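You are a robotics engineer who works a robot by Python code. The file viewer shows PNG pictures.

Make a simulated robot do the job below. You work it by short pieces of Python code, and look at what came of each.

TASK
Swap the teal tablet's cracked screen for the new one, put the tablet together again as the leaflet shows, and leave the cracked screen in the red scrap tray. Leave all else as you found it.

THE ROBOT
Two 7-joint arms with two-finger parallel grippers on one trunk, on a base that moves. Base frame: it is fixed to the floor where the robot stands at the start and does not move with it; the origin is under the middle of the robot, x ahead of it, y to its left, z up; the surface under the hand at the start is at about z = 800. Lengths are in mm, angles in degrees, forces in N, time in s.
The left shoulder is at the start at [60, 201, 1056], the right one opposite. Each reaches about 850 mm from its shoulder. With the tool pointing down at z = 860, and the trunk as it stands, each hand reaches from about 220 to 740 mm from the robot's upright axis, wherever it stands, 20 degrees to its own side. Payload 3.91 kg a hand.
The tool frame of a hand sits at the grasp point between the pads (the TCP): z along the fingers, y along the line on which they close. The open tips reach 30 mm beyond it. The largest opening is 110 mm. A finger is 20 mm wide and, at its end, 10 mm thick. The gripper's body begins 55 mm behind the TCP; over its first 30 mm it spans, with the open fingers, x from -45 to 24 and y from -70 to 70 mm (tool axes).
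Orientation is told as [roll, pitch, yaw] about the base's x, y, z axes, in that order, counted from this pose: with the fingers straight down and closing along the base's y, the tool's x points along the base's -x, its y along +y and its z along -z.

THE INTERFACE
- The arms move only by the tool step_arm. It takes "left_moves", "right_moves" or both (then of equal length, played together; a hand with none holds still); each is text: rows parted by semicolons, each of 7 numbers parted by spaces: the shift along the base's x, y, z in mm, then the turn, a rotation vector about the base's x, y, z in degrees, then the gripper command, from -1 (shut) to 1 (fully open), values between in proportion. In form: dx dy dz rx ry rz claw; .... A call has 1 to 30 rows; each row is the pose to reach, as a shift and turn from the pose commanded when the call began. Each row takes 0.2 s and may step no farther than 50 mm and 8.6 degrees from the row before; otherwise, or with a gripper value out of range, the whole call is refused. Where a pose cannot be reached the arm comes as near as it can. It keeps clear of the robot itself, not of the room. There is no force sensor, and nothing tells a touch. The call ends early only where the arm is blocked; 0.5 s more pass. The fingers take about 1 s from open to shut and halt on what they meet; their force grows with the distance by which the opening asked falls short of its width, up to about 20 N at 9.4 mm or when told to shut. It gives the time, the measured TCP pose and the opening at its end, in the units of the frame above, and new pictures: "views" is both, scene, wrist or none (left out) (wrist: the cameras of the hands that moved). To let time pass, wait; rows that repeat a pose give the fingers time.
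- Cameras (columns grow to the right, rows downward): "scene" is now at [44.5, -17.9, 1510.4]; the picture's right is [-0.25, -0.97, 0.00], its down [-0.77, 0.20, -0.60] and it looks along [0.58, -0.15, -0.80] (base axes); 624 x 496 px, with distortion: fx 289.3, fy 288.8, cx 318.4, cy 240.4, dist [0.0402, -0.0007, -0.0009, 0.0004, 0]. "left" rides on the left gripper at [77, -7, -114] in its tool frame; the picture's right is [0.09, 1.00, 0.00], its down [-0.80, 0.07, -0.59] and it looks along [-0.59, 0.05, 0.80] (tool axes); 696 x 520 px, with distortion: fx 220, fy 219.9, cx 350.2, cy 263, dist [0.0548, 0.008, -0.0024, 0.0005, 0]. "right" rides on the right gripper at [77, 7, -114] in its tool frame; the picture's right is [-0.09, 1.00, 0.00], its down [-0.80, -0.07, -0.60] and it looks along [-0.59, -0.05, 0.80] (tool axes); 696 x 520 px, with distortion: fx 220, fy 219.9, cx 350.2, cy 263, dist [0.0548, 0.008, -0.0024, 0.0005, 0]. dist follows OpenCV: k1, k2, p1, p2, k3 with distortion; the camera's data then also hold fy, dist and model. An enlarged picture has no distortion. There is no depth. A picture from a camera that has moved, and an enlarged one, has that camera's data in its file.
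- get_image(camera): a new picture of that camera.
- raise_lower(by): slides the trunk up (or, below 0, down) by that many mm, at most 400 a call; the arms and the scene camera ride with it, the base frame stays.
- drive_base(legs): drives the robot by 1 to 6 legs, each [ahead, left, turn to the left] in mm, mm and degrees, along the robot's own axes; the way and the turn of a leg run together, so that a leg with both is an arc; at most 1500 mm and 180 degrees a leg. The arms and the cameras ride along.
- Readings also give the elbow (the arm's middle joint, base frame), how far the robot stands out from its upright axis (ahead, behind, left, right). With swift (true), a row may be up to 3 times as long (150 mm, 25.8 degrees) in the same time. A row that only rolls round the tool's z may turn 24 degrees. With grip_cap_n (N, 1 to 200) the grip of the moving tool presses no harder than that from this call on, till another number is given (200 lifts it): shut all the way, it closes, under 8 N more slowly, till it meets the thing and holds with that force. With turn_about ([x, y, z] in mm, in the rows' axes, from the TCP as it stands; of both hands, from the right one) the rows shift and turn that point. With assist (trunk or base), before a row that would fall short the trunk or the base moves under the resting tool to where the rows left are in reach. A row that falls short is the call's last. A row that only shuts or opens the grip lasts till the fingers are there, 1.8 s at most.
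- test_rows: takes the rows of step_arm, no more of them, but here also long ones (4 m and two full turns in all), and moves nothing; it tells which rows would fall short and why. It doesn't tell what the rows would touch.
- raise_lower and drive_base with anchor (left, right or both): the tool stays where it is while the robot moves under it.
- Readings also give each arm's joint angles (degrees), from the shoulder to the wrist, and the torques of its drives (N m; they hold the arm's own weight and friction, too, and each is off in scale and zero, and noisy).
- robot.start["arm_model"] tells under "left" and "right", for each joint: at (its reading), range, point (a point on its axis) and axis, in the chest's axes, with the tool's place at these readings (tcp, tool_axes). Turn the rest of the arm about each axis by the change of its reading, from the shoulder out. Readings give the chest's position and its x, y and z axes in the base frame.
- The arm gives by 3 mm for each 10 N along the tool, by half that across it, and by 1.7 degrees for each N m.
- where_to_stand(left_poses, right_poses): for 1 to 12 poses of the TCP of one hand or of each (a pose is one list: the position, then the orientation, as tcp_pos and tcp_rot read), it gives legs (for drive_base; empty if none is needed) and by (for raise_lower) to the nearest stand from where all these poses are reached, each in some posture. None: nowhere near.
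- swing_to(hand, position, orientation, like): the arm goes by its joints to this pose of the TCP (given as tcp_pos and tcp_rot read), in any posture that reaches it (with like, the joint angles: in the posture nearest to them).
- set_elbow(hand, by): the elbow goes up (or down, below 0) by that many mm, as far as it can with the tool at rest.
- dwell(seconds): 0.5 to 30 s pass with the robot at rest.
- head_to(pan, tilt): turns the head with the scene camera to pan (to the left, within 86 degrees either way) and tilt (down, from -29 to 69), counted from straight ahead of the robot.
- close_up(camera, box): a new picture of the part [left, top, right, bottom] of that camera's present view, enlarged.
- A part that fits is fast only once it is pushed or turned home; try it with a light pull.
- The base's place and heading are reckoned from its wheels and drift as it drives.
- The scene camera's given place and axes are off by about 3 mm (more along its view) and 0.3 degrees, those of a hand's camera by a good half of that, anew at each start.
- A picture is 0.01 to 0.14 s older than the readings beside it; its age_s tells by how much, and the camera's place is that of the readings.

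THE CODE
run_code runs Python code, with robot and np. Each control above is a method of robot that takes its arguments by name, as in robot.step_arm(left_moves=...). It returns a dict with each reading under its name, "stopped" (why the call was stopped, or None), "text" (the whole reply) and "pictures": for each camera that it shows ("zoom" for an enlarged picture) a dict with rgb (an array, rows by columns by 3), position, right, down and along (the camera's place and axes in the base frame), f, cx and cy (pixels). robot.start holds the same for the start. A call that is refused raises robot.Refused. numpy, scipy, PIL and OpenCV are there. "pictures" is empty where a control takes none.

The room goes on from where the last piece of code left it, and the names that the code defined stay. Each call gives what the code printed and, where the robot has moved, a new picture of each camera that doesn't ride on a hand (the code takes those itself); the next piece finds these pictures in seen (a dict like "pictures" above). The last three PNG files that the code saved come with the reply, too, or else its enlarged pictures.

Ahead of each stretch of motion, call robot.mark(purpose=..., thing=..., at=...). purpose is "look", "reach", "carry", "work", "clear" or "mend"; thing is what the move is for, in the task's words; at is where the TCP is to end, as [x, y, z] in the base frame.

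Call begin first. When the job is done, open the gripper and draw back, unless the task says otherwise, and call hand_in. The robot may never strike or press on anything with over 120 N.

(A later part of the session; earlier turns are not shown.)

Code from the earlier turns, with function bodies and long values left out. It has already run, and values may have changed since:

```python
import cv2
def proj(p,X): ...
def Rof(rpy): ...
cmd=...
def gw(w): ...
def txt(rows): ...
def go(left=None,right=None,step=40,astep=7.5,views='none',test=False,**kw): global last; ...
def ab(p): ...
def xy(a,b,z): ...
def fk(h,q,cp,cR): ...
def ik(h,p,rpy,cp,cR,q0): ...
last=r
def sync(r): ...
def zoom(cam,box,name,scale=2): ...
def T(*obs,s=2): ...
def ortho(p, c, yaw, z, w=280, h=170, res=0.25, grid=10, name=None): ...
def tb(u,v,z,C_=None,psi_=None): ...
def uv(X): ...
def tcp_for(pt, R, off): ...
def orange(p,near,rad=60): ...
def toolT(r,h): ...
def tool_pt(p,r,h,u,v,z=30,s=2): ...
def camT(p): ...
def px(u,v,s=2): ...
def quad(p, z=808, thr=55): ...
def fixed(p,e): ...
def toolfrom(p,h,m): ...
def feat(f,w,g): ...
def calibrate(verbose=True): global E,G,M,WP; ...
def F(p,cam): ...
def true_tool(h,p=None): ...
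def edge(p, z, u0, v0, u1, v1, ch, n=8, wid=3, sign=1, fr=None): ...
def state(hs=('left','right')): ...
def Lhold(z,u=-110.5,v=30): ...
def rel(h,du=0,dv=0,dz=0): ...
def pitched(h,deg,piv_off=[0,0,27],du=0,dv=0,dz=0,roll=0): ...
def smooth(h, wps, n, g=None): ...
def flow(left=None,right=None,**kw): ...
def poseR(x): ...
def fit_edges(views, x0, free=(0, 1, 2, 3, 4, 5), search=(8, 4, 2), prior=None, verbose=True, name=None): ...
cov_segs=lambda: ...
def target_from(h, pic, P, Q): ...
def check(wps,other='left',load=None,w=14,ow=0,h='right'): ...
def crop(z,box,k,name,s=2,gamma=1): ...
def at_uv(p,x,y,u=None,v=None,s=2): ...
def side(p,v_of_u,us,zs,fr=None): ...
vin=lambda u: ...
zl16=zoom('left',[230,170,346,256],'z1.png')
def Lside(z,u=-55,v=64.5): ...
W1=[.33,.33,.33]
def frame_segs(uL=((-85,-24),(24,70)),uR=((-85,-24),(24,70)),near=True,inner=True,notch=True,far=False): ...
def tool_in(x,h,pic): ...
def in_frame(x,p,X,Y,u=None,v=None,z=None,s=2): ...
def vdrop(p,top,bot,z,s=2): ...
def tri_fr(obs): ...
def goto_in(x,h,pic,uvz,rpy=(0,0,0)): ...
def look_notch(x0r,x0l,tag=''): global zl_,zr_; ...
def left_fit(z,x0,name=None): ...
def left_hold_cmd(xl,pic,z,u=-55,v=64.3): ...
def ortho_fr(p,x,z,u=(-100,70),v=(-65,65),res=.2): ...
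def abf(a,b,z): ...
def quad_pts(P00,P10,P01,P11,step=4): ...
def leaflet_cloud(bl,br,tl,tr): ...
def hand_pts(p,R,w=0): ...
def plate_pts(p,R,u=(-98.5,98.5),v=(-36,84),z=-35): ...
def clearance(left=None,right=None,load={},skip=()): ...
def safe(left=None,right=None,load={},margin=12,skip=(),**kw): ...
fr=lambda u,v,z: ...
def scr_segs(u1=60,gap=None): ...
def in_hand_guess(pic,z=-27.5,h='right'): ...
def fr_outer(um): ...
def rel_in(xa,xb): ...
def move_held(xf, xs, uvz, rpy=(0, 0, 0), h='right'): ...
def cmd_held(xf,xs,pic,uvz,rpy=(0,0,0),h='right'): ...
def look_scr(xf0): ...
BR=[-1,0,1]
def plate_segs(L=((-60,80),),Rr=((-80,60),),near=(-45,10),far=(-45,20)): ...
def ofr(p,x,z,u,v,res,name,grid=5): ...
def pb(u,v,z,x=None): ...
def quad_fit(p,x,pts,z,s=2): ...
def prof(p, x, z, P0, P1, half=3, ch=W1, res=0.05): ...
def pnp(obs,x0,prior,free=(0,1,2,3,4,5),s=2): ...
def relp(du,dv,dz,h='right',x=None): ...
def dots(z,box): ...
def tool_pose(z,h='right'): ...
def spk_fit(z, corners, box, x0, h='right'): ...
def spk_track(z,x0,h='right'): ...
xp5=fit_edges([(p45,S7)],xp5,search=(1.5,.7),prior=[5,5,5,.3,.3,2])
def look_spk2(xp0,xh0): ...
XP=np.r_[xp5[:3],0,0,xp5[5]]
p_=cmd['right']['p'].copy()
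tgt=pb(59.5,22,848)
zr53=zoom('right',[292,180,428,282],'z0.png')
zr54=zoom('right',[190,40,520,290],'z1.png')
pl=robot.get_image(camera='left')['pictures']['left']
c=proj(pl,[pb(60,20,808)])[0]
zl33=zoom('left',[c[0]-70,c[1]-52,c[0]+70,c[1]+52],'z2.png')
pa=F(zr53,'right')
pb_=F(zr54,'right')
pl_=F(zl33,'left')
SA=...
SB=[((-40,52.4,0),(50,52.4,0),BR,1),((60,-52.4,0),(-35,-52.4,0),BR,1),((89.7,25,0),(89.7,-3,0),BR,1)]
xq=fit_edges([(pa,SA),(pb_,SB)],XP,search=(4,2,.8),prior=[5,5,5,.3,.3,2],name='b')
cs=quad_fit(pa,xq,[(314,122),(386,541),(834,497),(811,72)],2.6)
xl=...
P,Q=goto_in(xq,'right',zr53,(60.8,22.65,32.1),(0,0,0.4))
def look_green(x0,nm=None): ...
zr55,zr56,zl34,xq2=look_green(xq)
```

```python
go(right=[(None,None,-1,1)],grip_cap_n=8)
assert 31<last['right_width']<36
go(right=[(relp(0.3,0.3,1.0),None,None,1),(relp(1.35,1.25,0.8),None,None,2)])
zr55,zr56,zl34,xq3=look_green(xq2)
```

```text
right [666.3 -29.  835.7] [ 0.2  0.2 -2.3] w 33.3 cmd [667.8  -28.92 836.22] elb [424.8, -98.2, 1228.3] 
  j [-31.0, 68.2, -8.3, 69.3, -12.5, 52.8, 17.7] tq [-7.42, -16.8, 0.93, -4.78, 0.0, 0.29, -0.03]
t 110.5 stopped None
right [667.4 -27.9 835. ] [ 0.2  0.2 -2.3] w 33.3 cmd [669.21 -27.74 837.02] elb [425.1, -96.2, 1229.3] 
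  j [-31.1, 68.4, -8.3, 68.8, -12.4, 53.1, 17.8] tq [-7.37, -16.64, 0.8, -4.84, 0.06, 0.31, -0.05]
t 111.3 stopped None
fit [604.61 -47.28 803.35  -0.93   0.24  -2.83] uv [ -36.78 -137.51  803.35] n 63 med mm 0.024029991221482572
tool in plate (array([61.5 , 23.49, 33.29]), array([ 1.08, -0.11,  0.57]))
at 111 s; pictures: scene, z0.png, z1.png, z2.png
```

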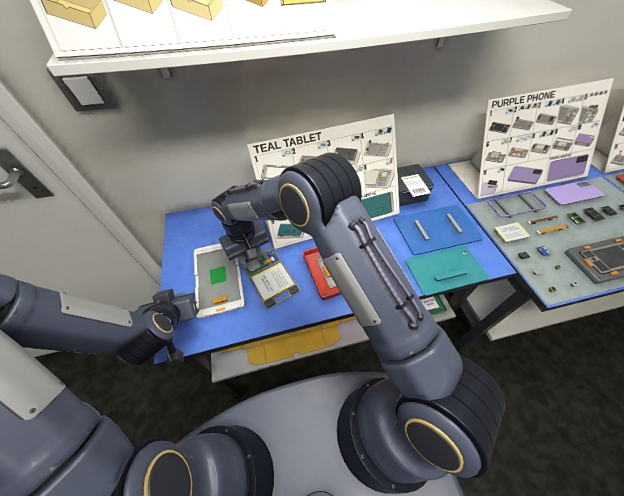

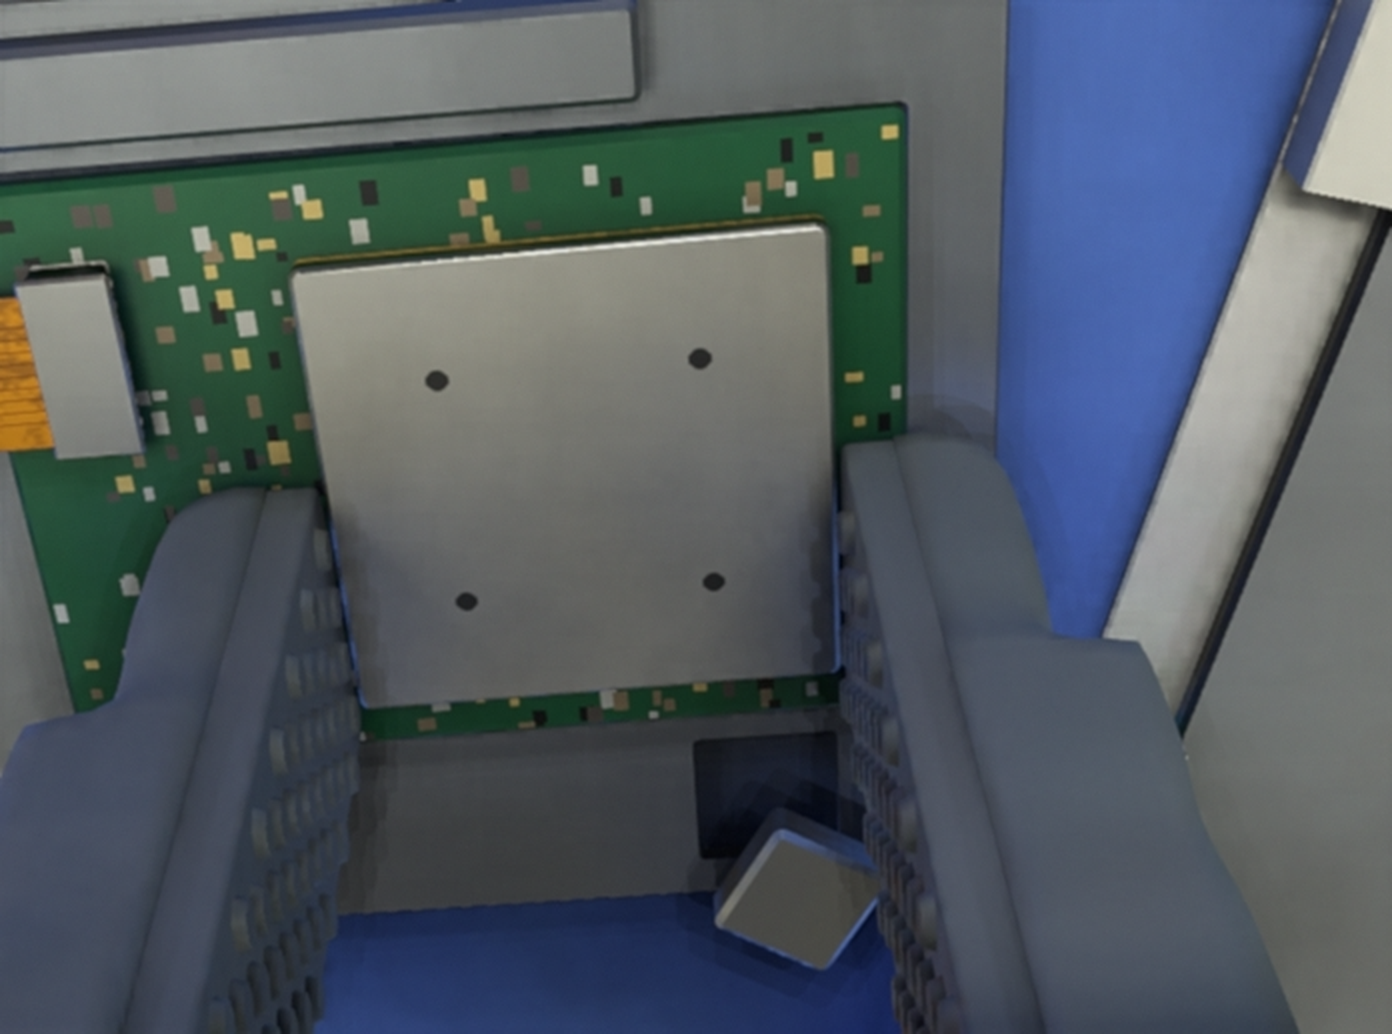

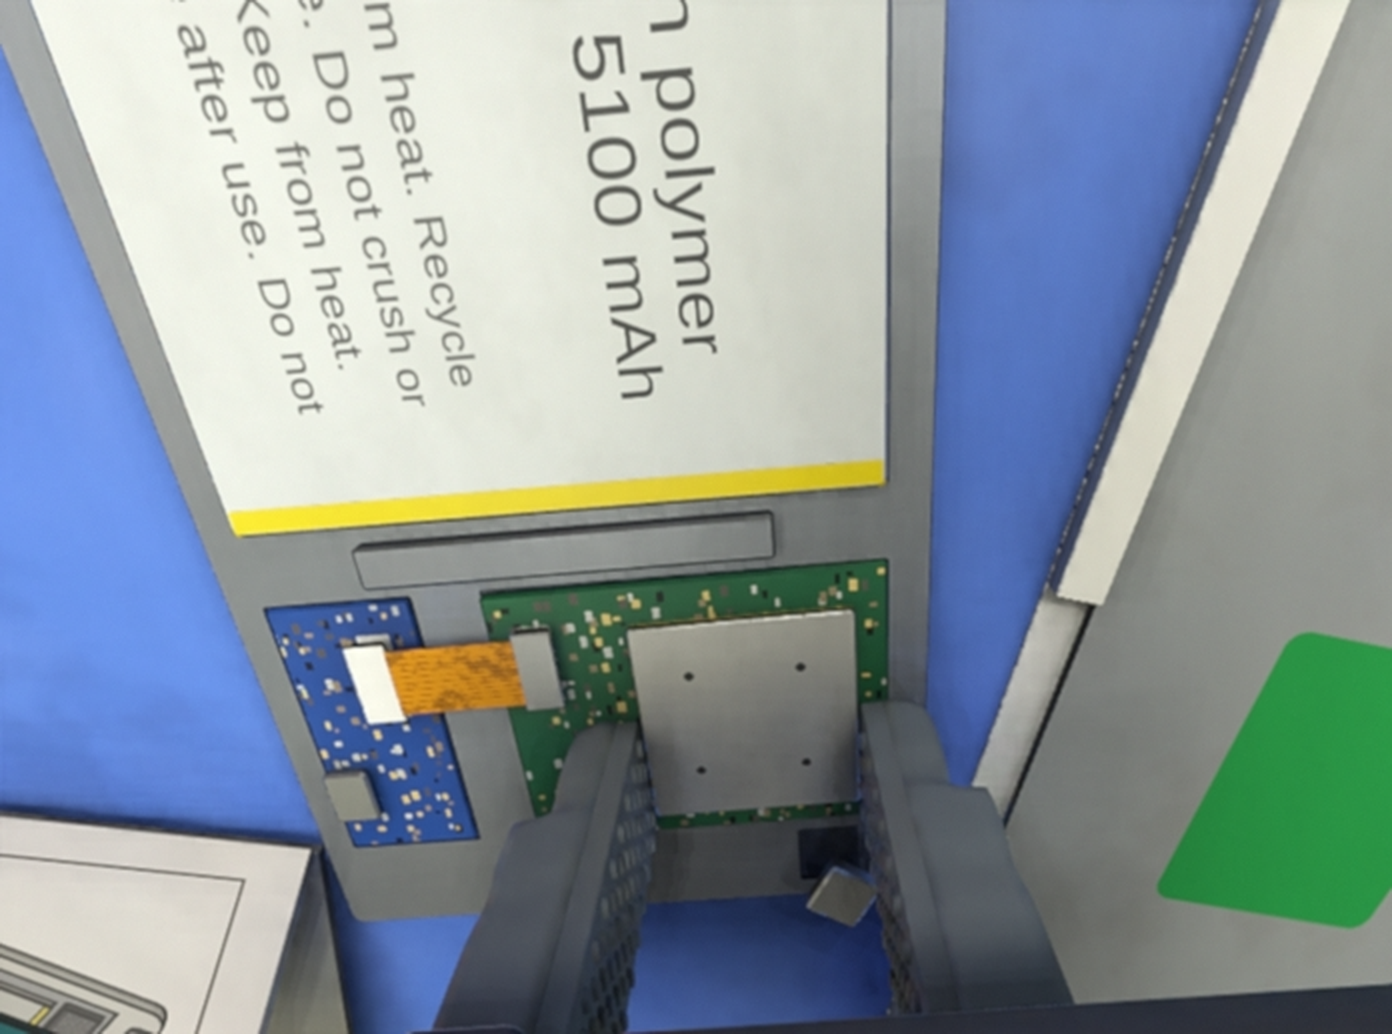

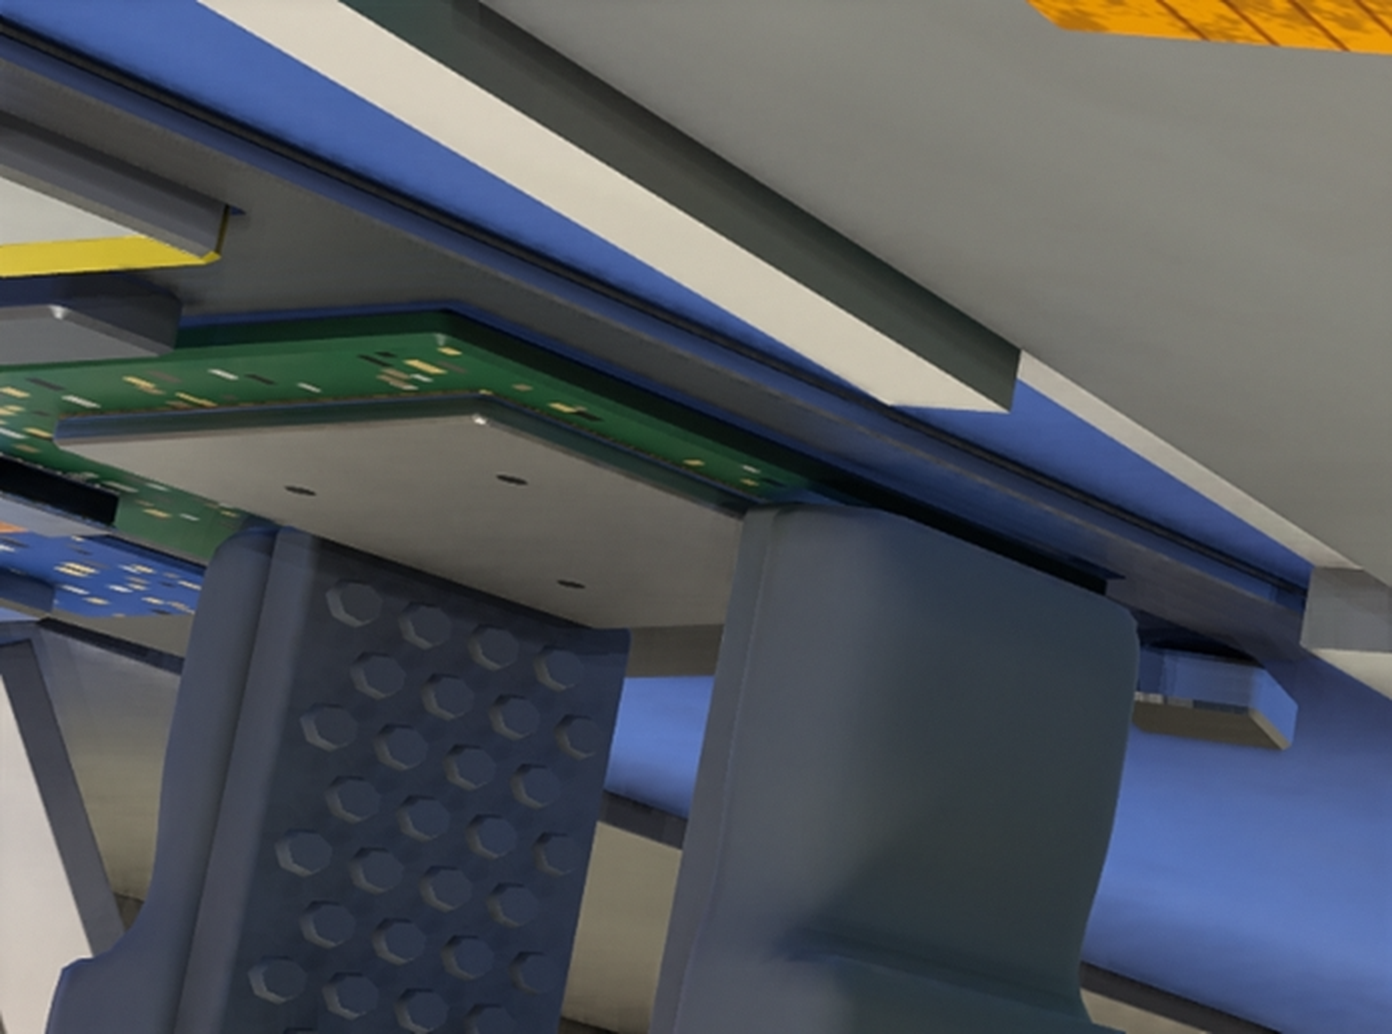

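```python
def fit_green(za,zb,x0,nm=None):
    pa=F(za,'right');pb_=F(zb,'right')
    SA=[((89.7,28,0),(89.7,6,0),BR,1),((24,52.4,0),(46,52.4,0),BR,1),((77,30.45,0),(85.5,30.45,0),W1,-1),((75.95,31.5,0),(75.95,39,0),W1,1),((30.5,0,0),(30.5,45,0),[1,0,0],1)]
    SB=[((-35,52.4,0),(45,52.4,0),BR,1),((60,-52.4,0),(-25,-52.4,0),BR,1),((89.7,25,0),(89.7,10,0),BR,1)]
    x=fit_edges([(pa,SA),(pb_,SB)],np.r_[x0[:3],0,0.1,x0[5]],search=(4,2,.8),prior=[5,5,5,.2,.2,2],name=nm); print('tool in plate',tool_in(x,'right',za)); return x
xq3=fit_green(zr55,zr56,xq2)
pa=F(zr55,'right'); zt_=tool_in(xq3,'right',zr55)[0][2]-31.55
print('lift',zt_); quad_fit(pa,xq3,[(436,380),(467,601),(713,582),(700,358)],2.95+zt_)
pa0=F(zr53,'right'); quad_fit(pa0,xq,[(450,227),(481,436),(712,414),(695,202)],2.95)
print('board',[in_frame(xq3,pa,a,b,z=1.45+zt_)[:2] for a,b in [(904,200),(904,400),(400,739),(820,705),(20,480),(70,690)]],[in_frame(xq3,pa,a,b,z=zt_)[:2] for a,b in [(100,174),(880,109)]])
crop(zr55,[780,70,960,190],14,'a0.png',gamma=.7)
```

```text
fit [604.55 -47.28 803.39  -0.87   0.3   -2.85] uv [ -36.84 -137.53  803.39] n 66 med mm 0.03546638932019196
tool in plate (array([61.52, 23.55, 33.29]), array([ 1.02, -0.17,  0.6 ]))
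lift 1.7445566735158913
c [52.49 23.91  4.69] len 16.122420609328394 17.079816045656806 dirs 0.6093202564502905 90.08528683623777
c [52.26 22.52  2.95] len 16.11992413777688 17.142447918920553 dirs 0.5971233963809719 90.66503975297839
board [array([35.76, 45.71]), array([49.04, 45.78]), array([72.07,  9.28]), array([71.88, 39.82]), array([ 49.73, -13.5 ]), array([ 65.96, -13.63])] [array([30.49, -4.29]), array([30.49, 44.39])]
at 111 s; pictures: a0.png
```

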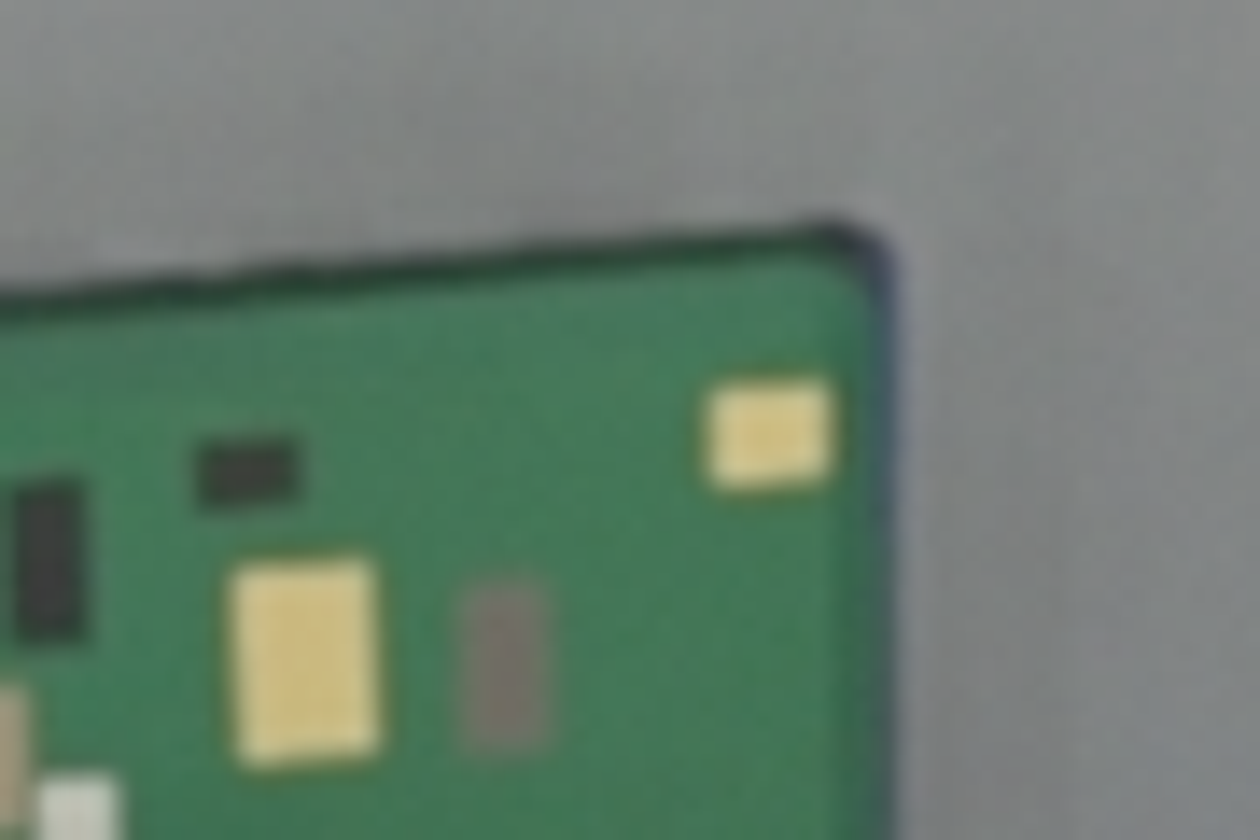

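```python
def track(zA,zB,pts,half=14,rng=22):
    A_=cv2.resize(zA['rgb'],None,fx=2,fy=2,interpolation=cv2.INTER_CUBIC).astype(np.float32); B_=cv2.resize(zB['rgb'],None,fx=2,fy=2,interpolation=cv2.INTER_CUBIC).astype(np.float32); out=[]
    for X,Y in pts:
        X,Y=int(X),int(Y); h=half*2; r=rng*2
        t=A_[Y-h:Y+h+1,X-h:X+h+1]; y0,x0=max(0,Y-h-r),max(0,X-h-r); w=B_[y0:Y+h+r+1,x0:X+h+r+1]
        m=cv2.matchTemplate(w,t,cv2.TM_CCOEFF_NORMED); j,i=np.unravel_index(m.argmax(),m.shape); dx=dy=0
        if 0<j<m.shape[0]-1 and 0<i<m.shape[1]-1:
            dx=.5*(m[j,i-1]-m[j,i+1])/(m[j,i-1]-2*m[j,i]+m[j,i+1]); dy=.5*(m[j-1,i]-m[j+1,i])/(m[j-1,i]-2*m[j,i]+m[j+1,i])
        out.append((x0+i+dx+h,y0+j+dy+h,float(m.max())))
    return out
def follow(views,xA,x0=None,prior=(5,5,5,.15,.15,1),h='right',**kw):
    # views: (old picture, new picture, [(X,Y,z in the thing's frame)]); gives the thing's pose in the new pictures
    obs=[]
    for zA,zB,pts in views:
        pA,pB=F(zA,h),F(zB,h)
        for (X,Y,z),(a,b,q) in zip(pts,track(zA,zB,[p[:2] for p in pts],**kw)):
            if q>.8: obs.append((pB,in_frame(xA,pA,X,Y,z=z),(a,b)))
            else: print('lost',X,Y,q)
    return pnp(obs,xA if x0 is None else x0,prior)
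try: zr55_0
except NameError: pass
print([k for k in ('zr53','zr54')])
FIXA=[(722,585,0),(850,576,0),(728,690,0),(805,665,4.2),(1283,50,4.2)]
FIXB=[(207,528,2.8),(803,472,2.8),(322,578,3),(700,512,3),(236,606,0),(316,822,0),(322,890,0),(590,170,2.8),(280,400,2.8),(420,380,2.8),(575,390,2.8),(310,778,2)]
# same boxes are not used in both pairs, so points are taken through the model
def follow2(pairs,xA,xB0,prior=(5,5,5,.15,.15,1),h='right',half=14,rng=20):
    obs=[]
    for zA,zB,pts in pairs:
        pA,pB=F(zA,h),F(zB,h)
        for X,Y,z in pts:
            Pm=in_frame(xA,pA,X,Y,z=z); res=.08 if pB['f']>900 else .16; w=half*res*2
            a=ortho_fr(pA,xA,z,(Pm[0]-w,Pm[0]+w),(Pm[1]-w,Pm[1]+w),res).astype(np.float32)
            b=ortho_fr(pB,xB0,z,(Pm[0]-w-3,Pm[0]+w+3),(Pm[1]-w-3,Pm[1]+w+3),res).astype(np.float32)
            m=cv2.matchTemplate(b,a,cv2.TM_CCOEFF_NORMED); j,i=np.unravel_index(m.argmax(),m.shape)
            if m.max()<.8 or not(0<j<m.shape[0]-1 and 0<i<m.shape[1]-1): print('lost',X,Y,round(float(m.max()),2)); continue
            dx=.5*(m[j,i-1]-m[j,i+1])/(m[j,i-1]-2*m[j,i]+m[j,i+1]); dy=.5*(m[j-1,i]-m[j+1,i])/(m[j-1,i]-2*m[j,i]+m[j+1,i])
            Pn=Pm+[(i+dx)*res-3,3-(j+dy)*res,0]; q=proj(pB,[xB0[:3]+Rof(xB0[3:]).apply(Pn)])[0]; obs.append((pB,Pm,(q+.5)*2-.5))
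    return pnp(obs,xB0,prior)
xq3=follow2([(zr53,zr55,FIXA),(zr54,zr56,FIXB)],xq,np.r_[xq3[:3],0,.1,xq3[5]],prior=(5,5,5,.3,.3,1)); print('tool in plate',tool_in(xq3,'right',zr55))
GB=[(450,227,2.95),(481,436,2.95),(712,414,2.95),(695,202,2.95),(268,100,1.45),(485,48,1.45),(810,20,1.45),(845,108,1.45),(615,528,1.45),(303,297,1.45),(160,329,1.45)]
xg=follow2([(zr53,zr55,GB)],xq,xq3+[1.3,1.3,.4,0,0,0],prior=(5,5,5,.3,.3,1)); 
def shift_at(xp,xg,Pm):
    W=xg[:3]+Rof(xg[3:]).apply(Pm); return Rof(xp[3:]).inv().apply(W-xp[:3])-Pm, rel_in(xp,xg)[1]
print('board moved by',shift_at(xq3,xg,np.array([51,15,0.])))
```

```text
['zr53', 'zr54']
lost 850 576 0.56
pnp [603.81 -47.45 803.84  -0.     0.16  -2.8 ] res mm [-0.    0.03 -0.01 -0.01 -0.02 -0.01 -0.   -0.01  0.01 -0.    0.02 -0.01
 -0.07  0.02  0.   -0.    0.    0.01  0.01 -0.03  0.02  0.04  0.01 -0.
  0.02 -0.01  0.02 -0.01 -0.02  0.01 -0.   -0.02]
tool in plate (array([62.35, 24.2 , 32.32]), array([ 0.15, -0.02,  0.55]))
pnp [605.06 -45.94 804.29  -0.01   0.18  -2.76] res mm [ 0.   -0.01  0.    0.   -0.01  0.01 -0.   -0.01  0.01  0.    0.01 -0.01
  0.01 -0.   -0.02  0.    0.01  0.02  0.    0.02 -0.   -0.02]
board moved by (array([1.16, 1.6 , 0.42]), array([-0.  ,  0.03,  0.04]))
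at 111 s; pictures: none, as the robot has not moved
```

```python
go(right=[(relp(0.1,-0.3,-1.7),None,None,2)])
zr57=zoom('right',[292,170,428,272],'z0.png'); zr58=zoom('right',[170,40,500,290],'z1.png')
pl=robot.get_image(camera='left')['pictures']['left']; c=proj(pl,[pb(45,0,805)])[0]
zl35=zoom('left',[c[0]-60,c[1]-40,c[0]+60,c[1]+50],'z2.png')
def rebase(x,zA,zB,h='right'):
    # the pose that keeps x where it is in the tool's frame
    tA,RA=true_tool(h,zA); tB,RB_=true_tool(h,zB); dR=RB_*RA.inv(); return np.r_[tB+dR.apply(x[:3]-tA),(dR*Rof(x[3:])).as_euler('xyz',degrees=True)]
xq4=follow2([(zr53,zr57,FIXA),(zr54,zr58,FIXB)],xq,rebase(xq3,zr55,zr57)+[0,0,1.5,0,0,0],prior=(5,5,5,.3,.3,1)); print('tool in plate',tool_in(xq4,'right',zr57))
xg2=follow2([(zr53,zr57,GB)],xq,rebase(xg,zr55,zr57),prior=(5,5,5,.3,.3,1)); print('board moved by',shift_at(xq4,xg2,np.array([51,15,0.])))
```

```text
right [668.5 -29.2 834.4] [ 0.2  0.2 -2.3] w 33.3 cmd [669.29 -28.04 835.32] elb [428.5, -94.0, 1226.2] 
  j [-31.1, 68.6, -8.3, 68.7, -12.4, 53.0, 17.8] tq [-7.71, -16.94, 0.85, -4.58, -0.03, 0.1, 0.0]
t 112.1 stopped None
lost 850 576 0.64
pnp [602.85 -48.05 804.2   -0.12   0.2   -2.88] res mm [-0.    0.01 -0.02 -0.   -0.02 -0.    0.04 -0.03  0.   -0.    0.02 -0.01
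 -0.07  0.03 -0.03 -0.01  0.02  0.02 -0.   -0.04 -0.    0.01  0.01  0.02
  0.01 -0.01  0.01 -0.01  0.02  0.01  0.02 -0.01]
tool in plate (array([62.82, 24.3 , 31.  ]), array([ 0.15, -0.  ,  0.52]))
pnp [604.48 -46.39 803.29  -0.1    0.12  -2.91] res mm [-0.    0.01 -0.   -0.04 -0.   -0.02  0.02  0.02 -0.03  0.03 -0.01  0.02
  0.04  0.02  0.02  0.01  0.02 -0.07 -0.02  0.02 -0.02 -0.01]
board moved by (array([ 1.56,  1.71, -0.83]), array([ 0.01, -0.08, -0.03]))
at 112 s; pictures: scene, z0.png, z1.png, z2.png
```

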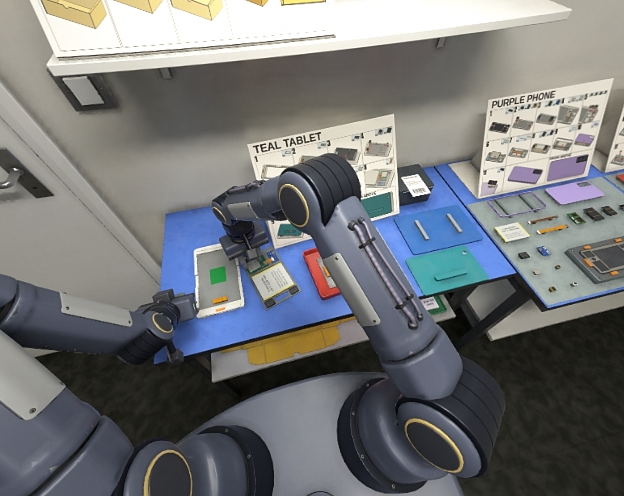

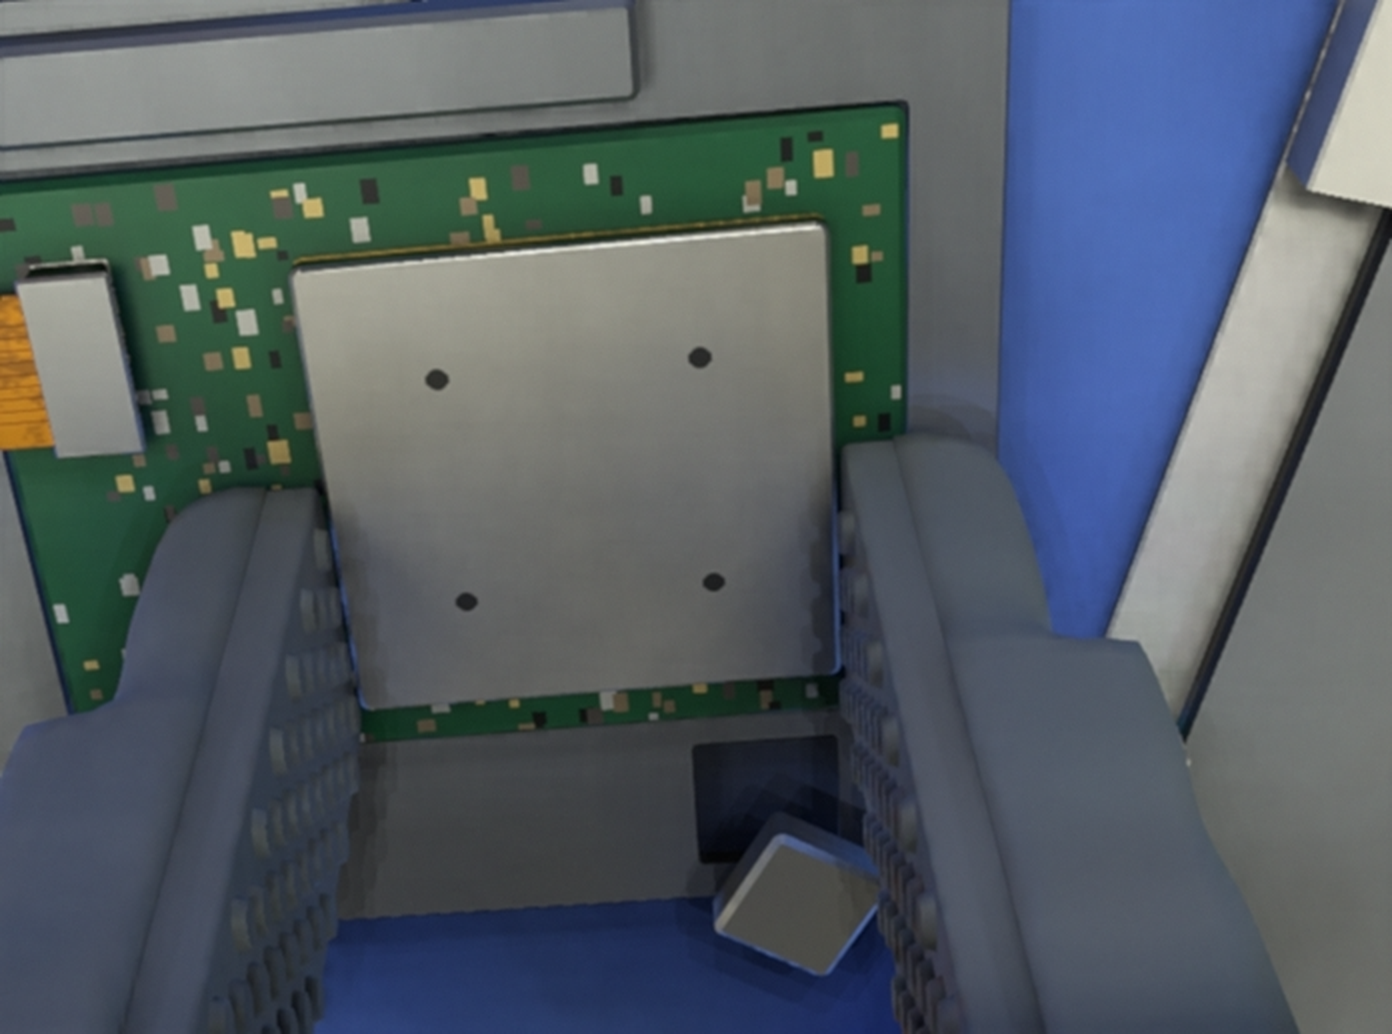

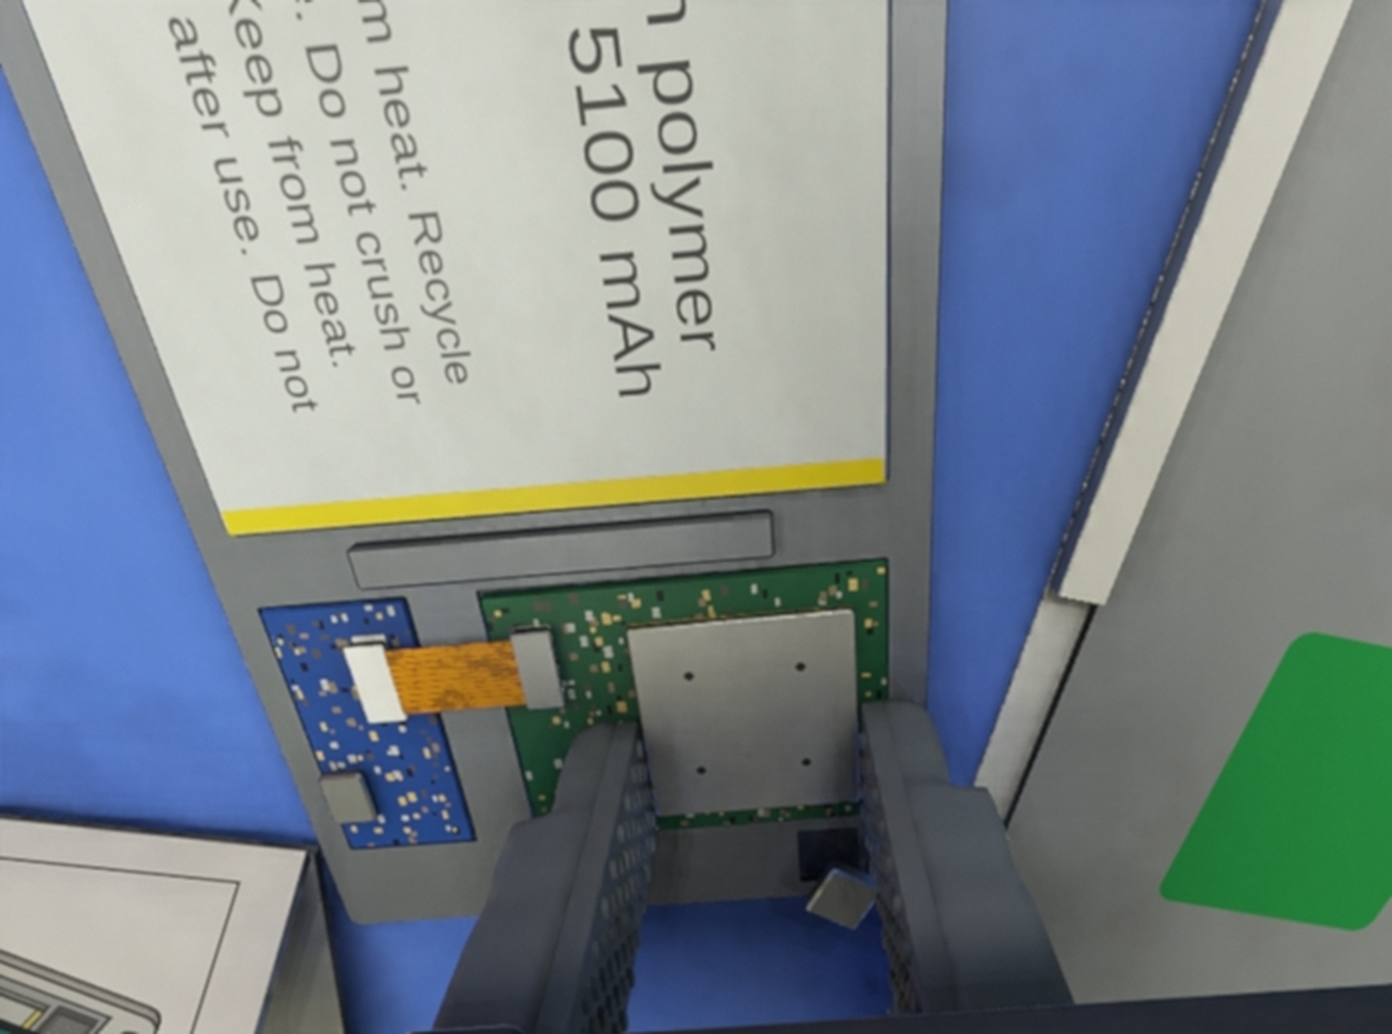

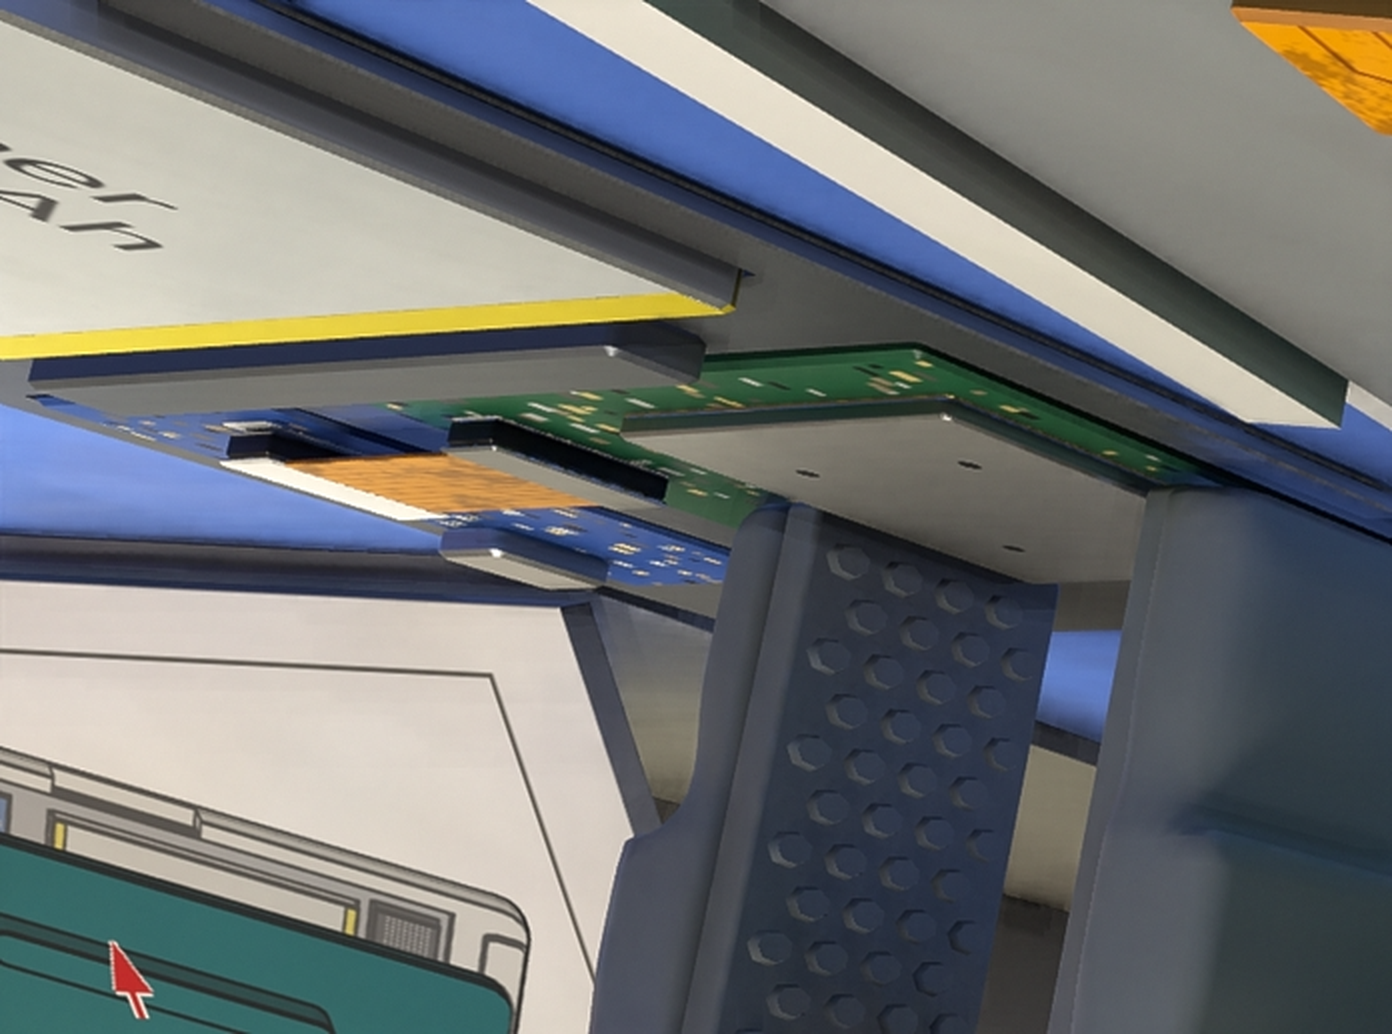

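```python
pr=robot.get_image(camera='right')['pictures']['right']; c=proj(pr,[pb(43,-20,806)])[0]
zr59=zoom('right',[c[0]-45,c[1]-33,c[0]+45,c[1]+33],'z0.png')
c=proj(pl,[pb(43,-22,805)])[0]; zl36=zoom('left',[c[0]-26,c[1]-20,c[0]+26,c[1]+20],'z1.png')
crop(zl16,[0,0,1392,1034],2,'a0.png')
```

```text
at 112 s; pictures: z0.png, z1.png, a0.png
```

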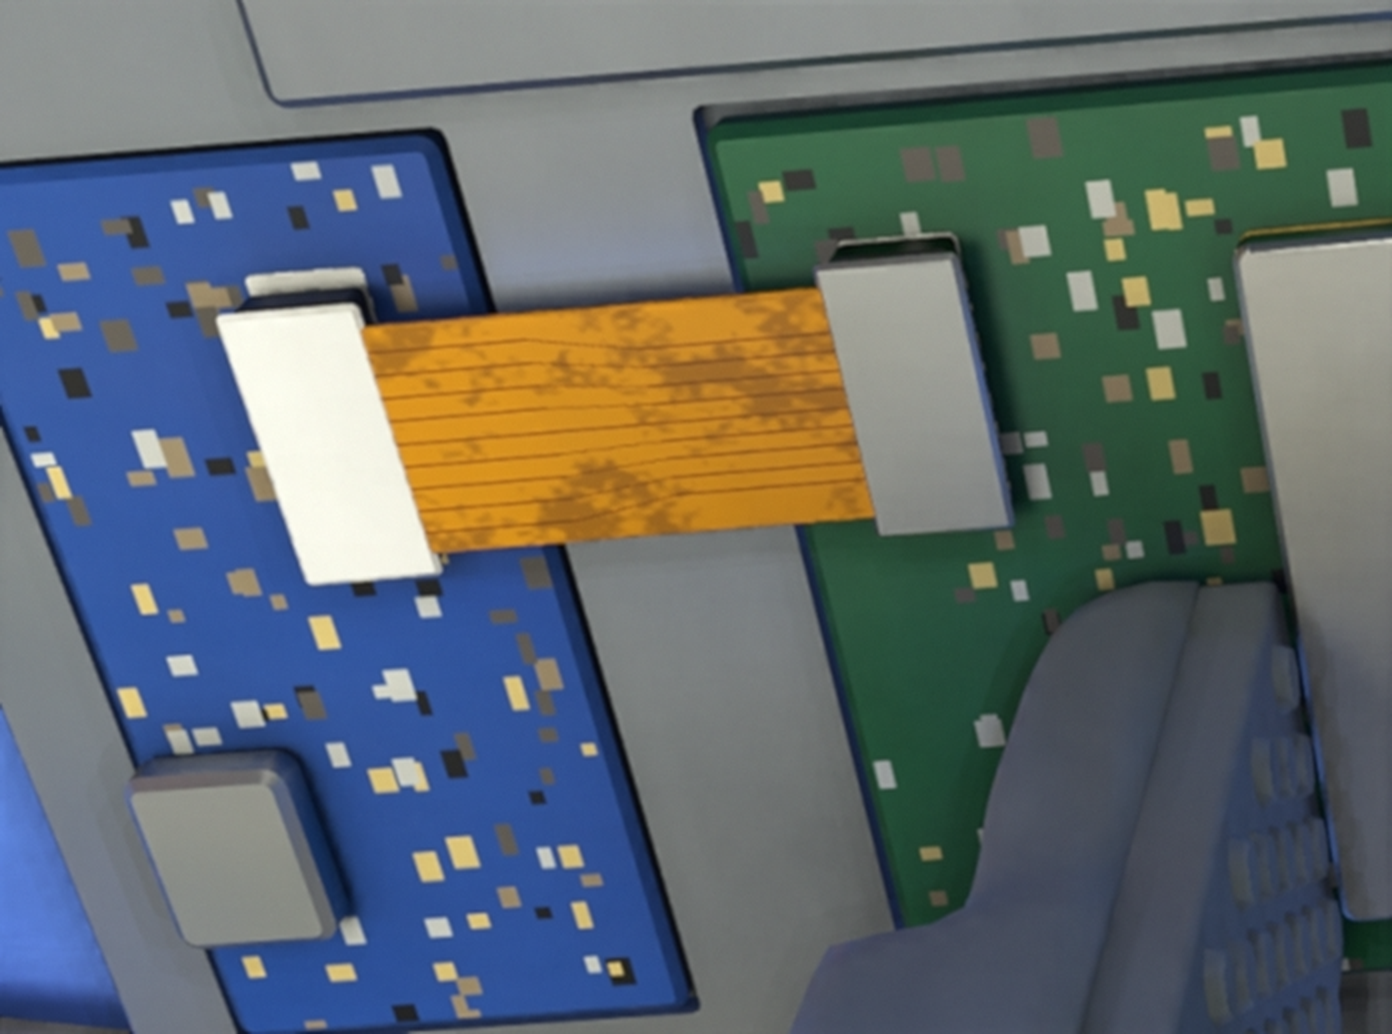

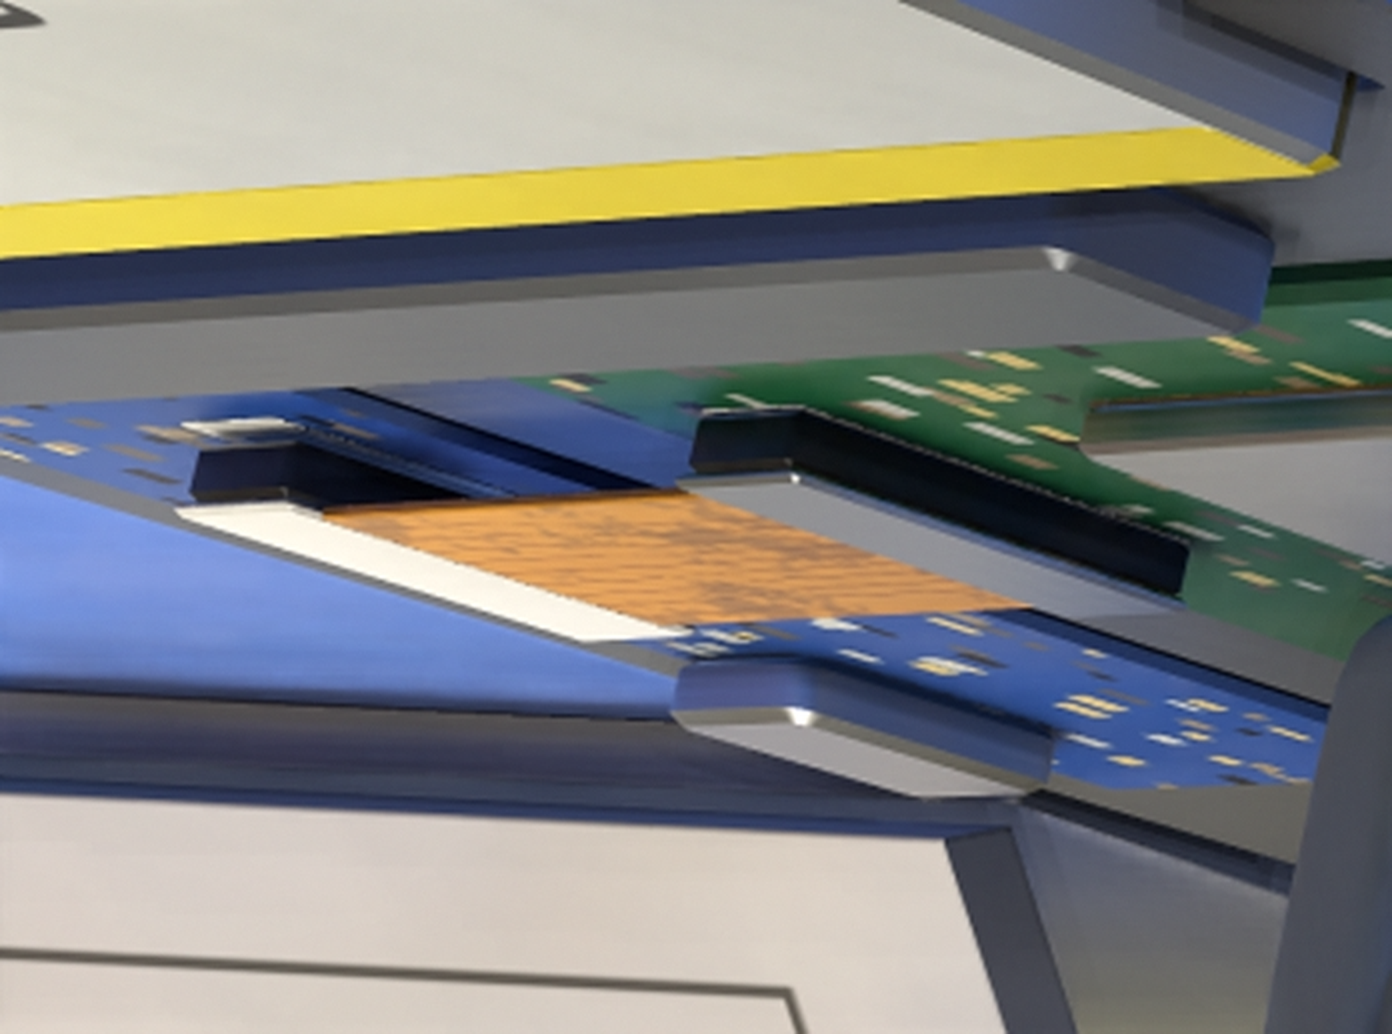

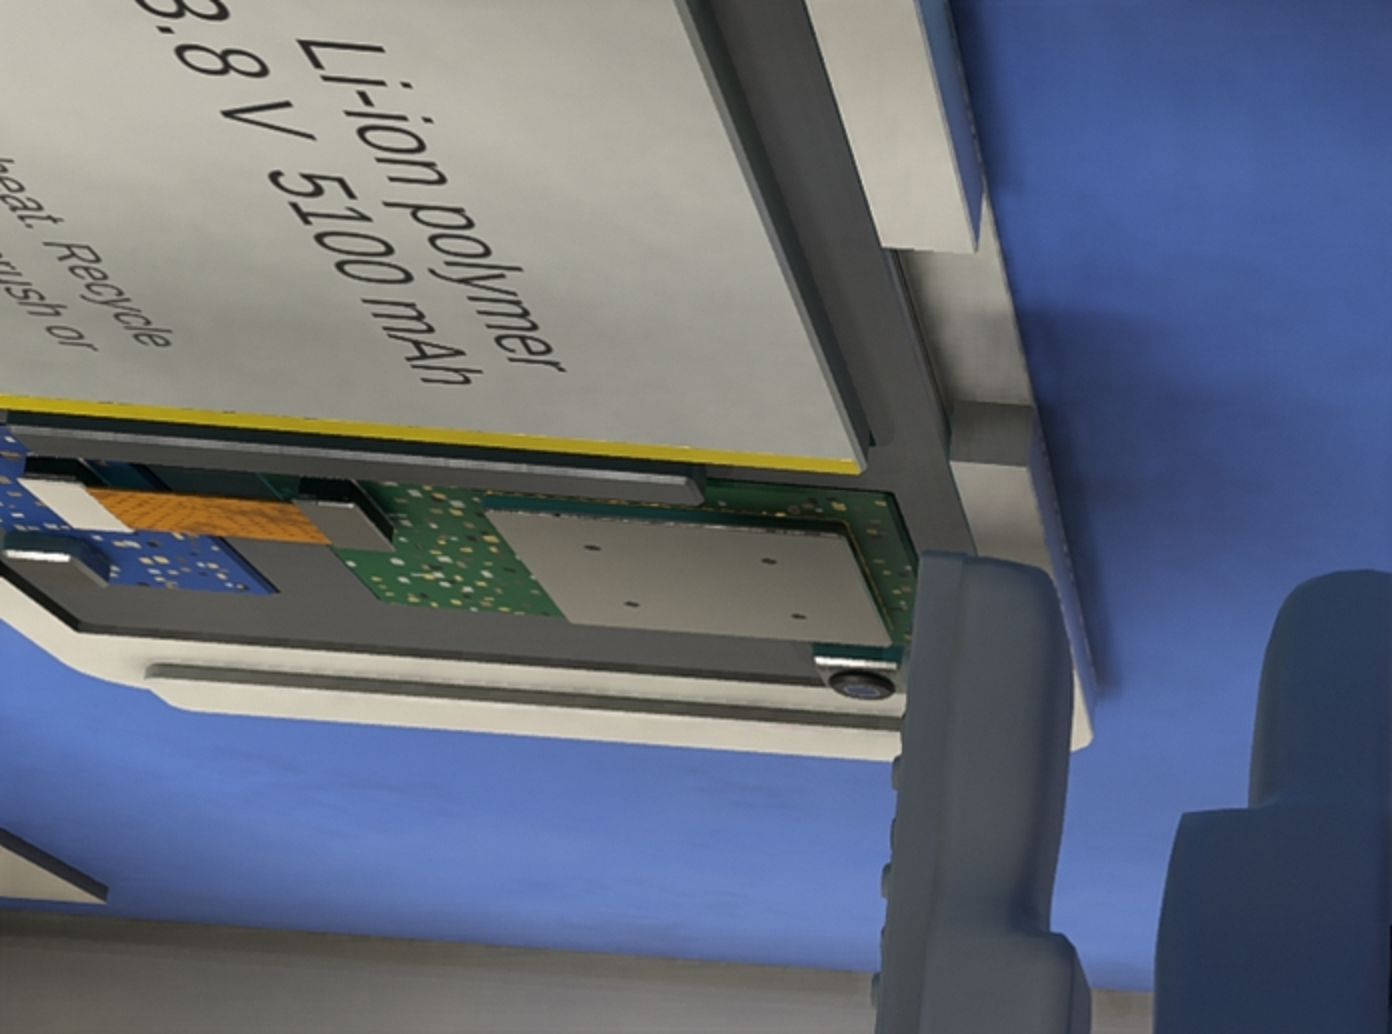

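```python
go(right=[(relp(-0.95,-0.3,-0.6),None,None,2)])
zr60=zoom('right',[292,170,428,272],'z0.png'); zr61=zoom('right',[170,40,500,290],'z0.png')
xq5=follow2([(zr53,zr60,FIXA),(zr54,zr61,FIXB)],xq,rebase(xq4,zr57,zr60),prior=(5,5,5,.3,.3,1)); print('tool in plate',tool_in(xq5,'right',zr60))
xg3=follow2([(zr53,zr60,GB)],xq,rebase(xg2,zr57,zr60),prior=(5,5,5,.3,.3,1)); print('board moved by',shift_at(xq5,xg3,np.array([51,15,0.])))
pr=robot.get_image(camera='right')['pictures']['right']; c=proj(pr,[pb(43,-20,806)])[0]
zr62=zoom('right',[c[0]-45,c[1]-33,c[0]+45,c[1]+33],'z0.png')
c=proj(pl,[pb(43,-22,805)])[0]; zl37=zoom('left',[c[0]-26,c[1]-20,c[0]+26,c[1]+20],'z1.png')
```

```text
right [666.7 -28.3 834. ] [ 0.2  0.2 -2.3] w 33.3 cmd [668.33 -28.29 834.72] elb [427.1, -95.3, 1228.4] 
  j [-31.0, 68.5, -8.3, 69.0, -12.4, 52.8, 17.8] tq [-7.12, -17.64, 1.02, -4.08, -0.01, 0.29, -0.04]
t 112.6 stopped None
lost 850 576 0.67
pnp [602.72 -48.23 804.78   0.01   0.19  -2.76] res mm [-0.01  0.02 -0.04  0.02 -0.04  0.01  0.09 -0.52  0.01 -0.01 -0.01  0.03
 -0.08  0.04 -0.03  0.03 -0.01  0.   -0.02 -0.04  0.05  0.01  0.01  0.03
  0.02  0.    0.01  0.01  0.05  0.01 -0.02 -0.01]
tool in plate (array([62.41, 24.02, 30.69]), array([ 0.12, -0.03,  0.44]))
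pnp [603.9  -46.67 803.46   0.01  -0.01  -2.96] res mm [ 0.    0.01 -0.   -0.03 -0.   -0.01  0.02  0.02 -0.03  0.03 -0.01  0.01
  0.02  0.01  0.02  0.01  0.01 -0.07 -0.02  0.02 -0.02 -0.01]
board moved by (array([ 1.17,  1.45, -1.14]), array([-0.  , -0.2 , -0.19]))
at 113 s; pictures: scene, z0.png, z1.png
```

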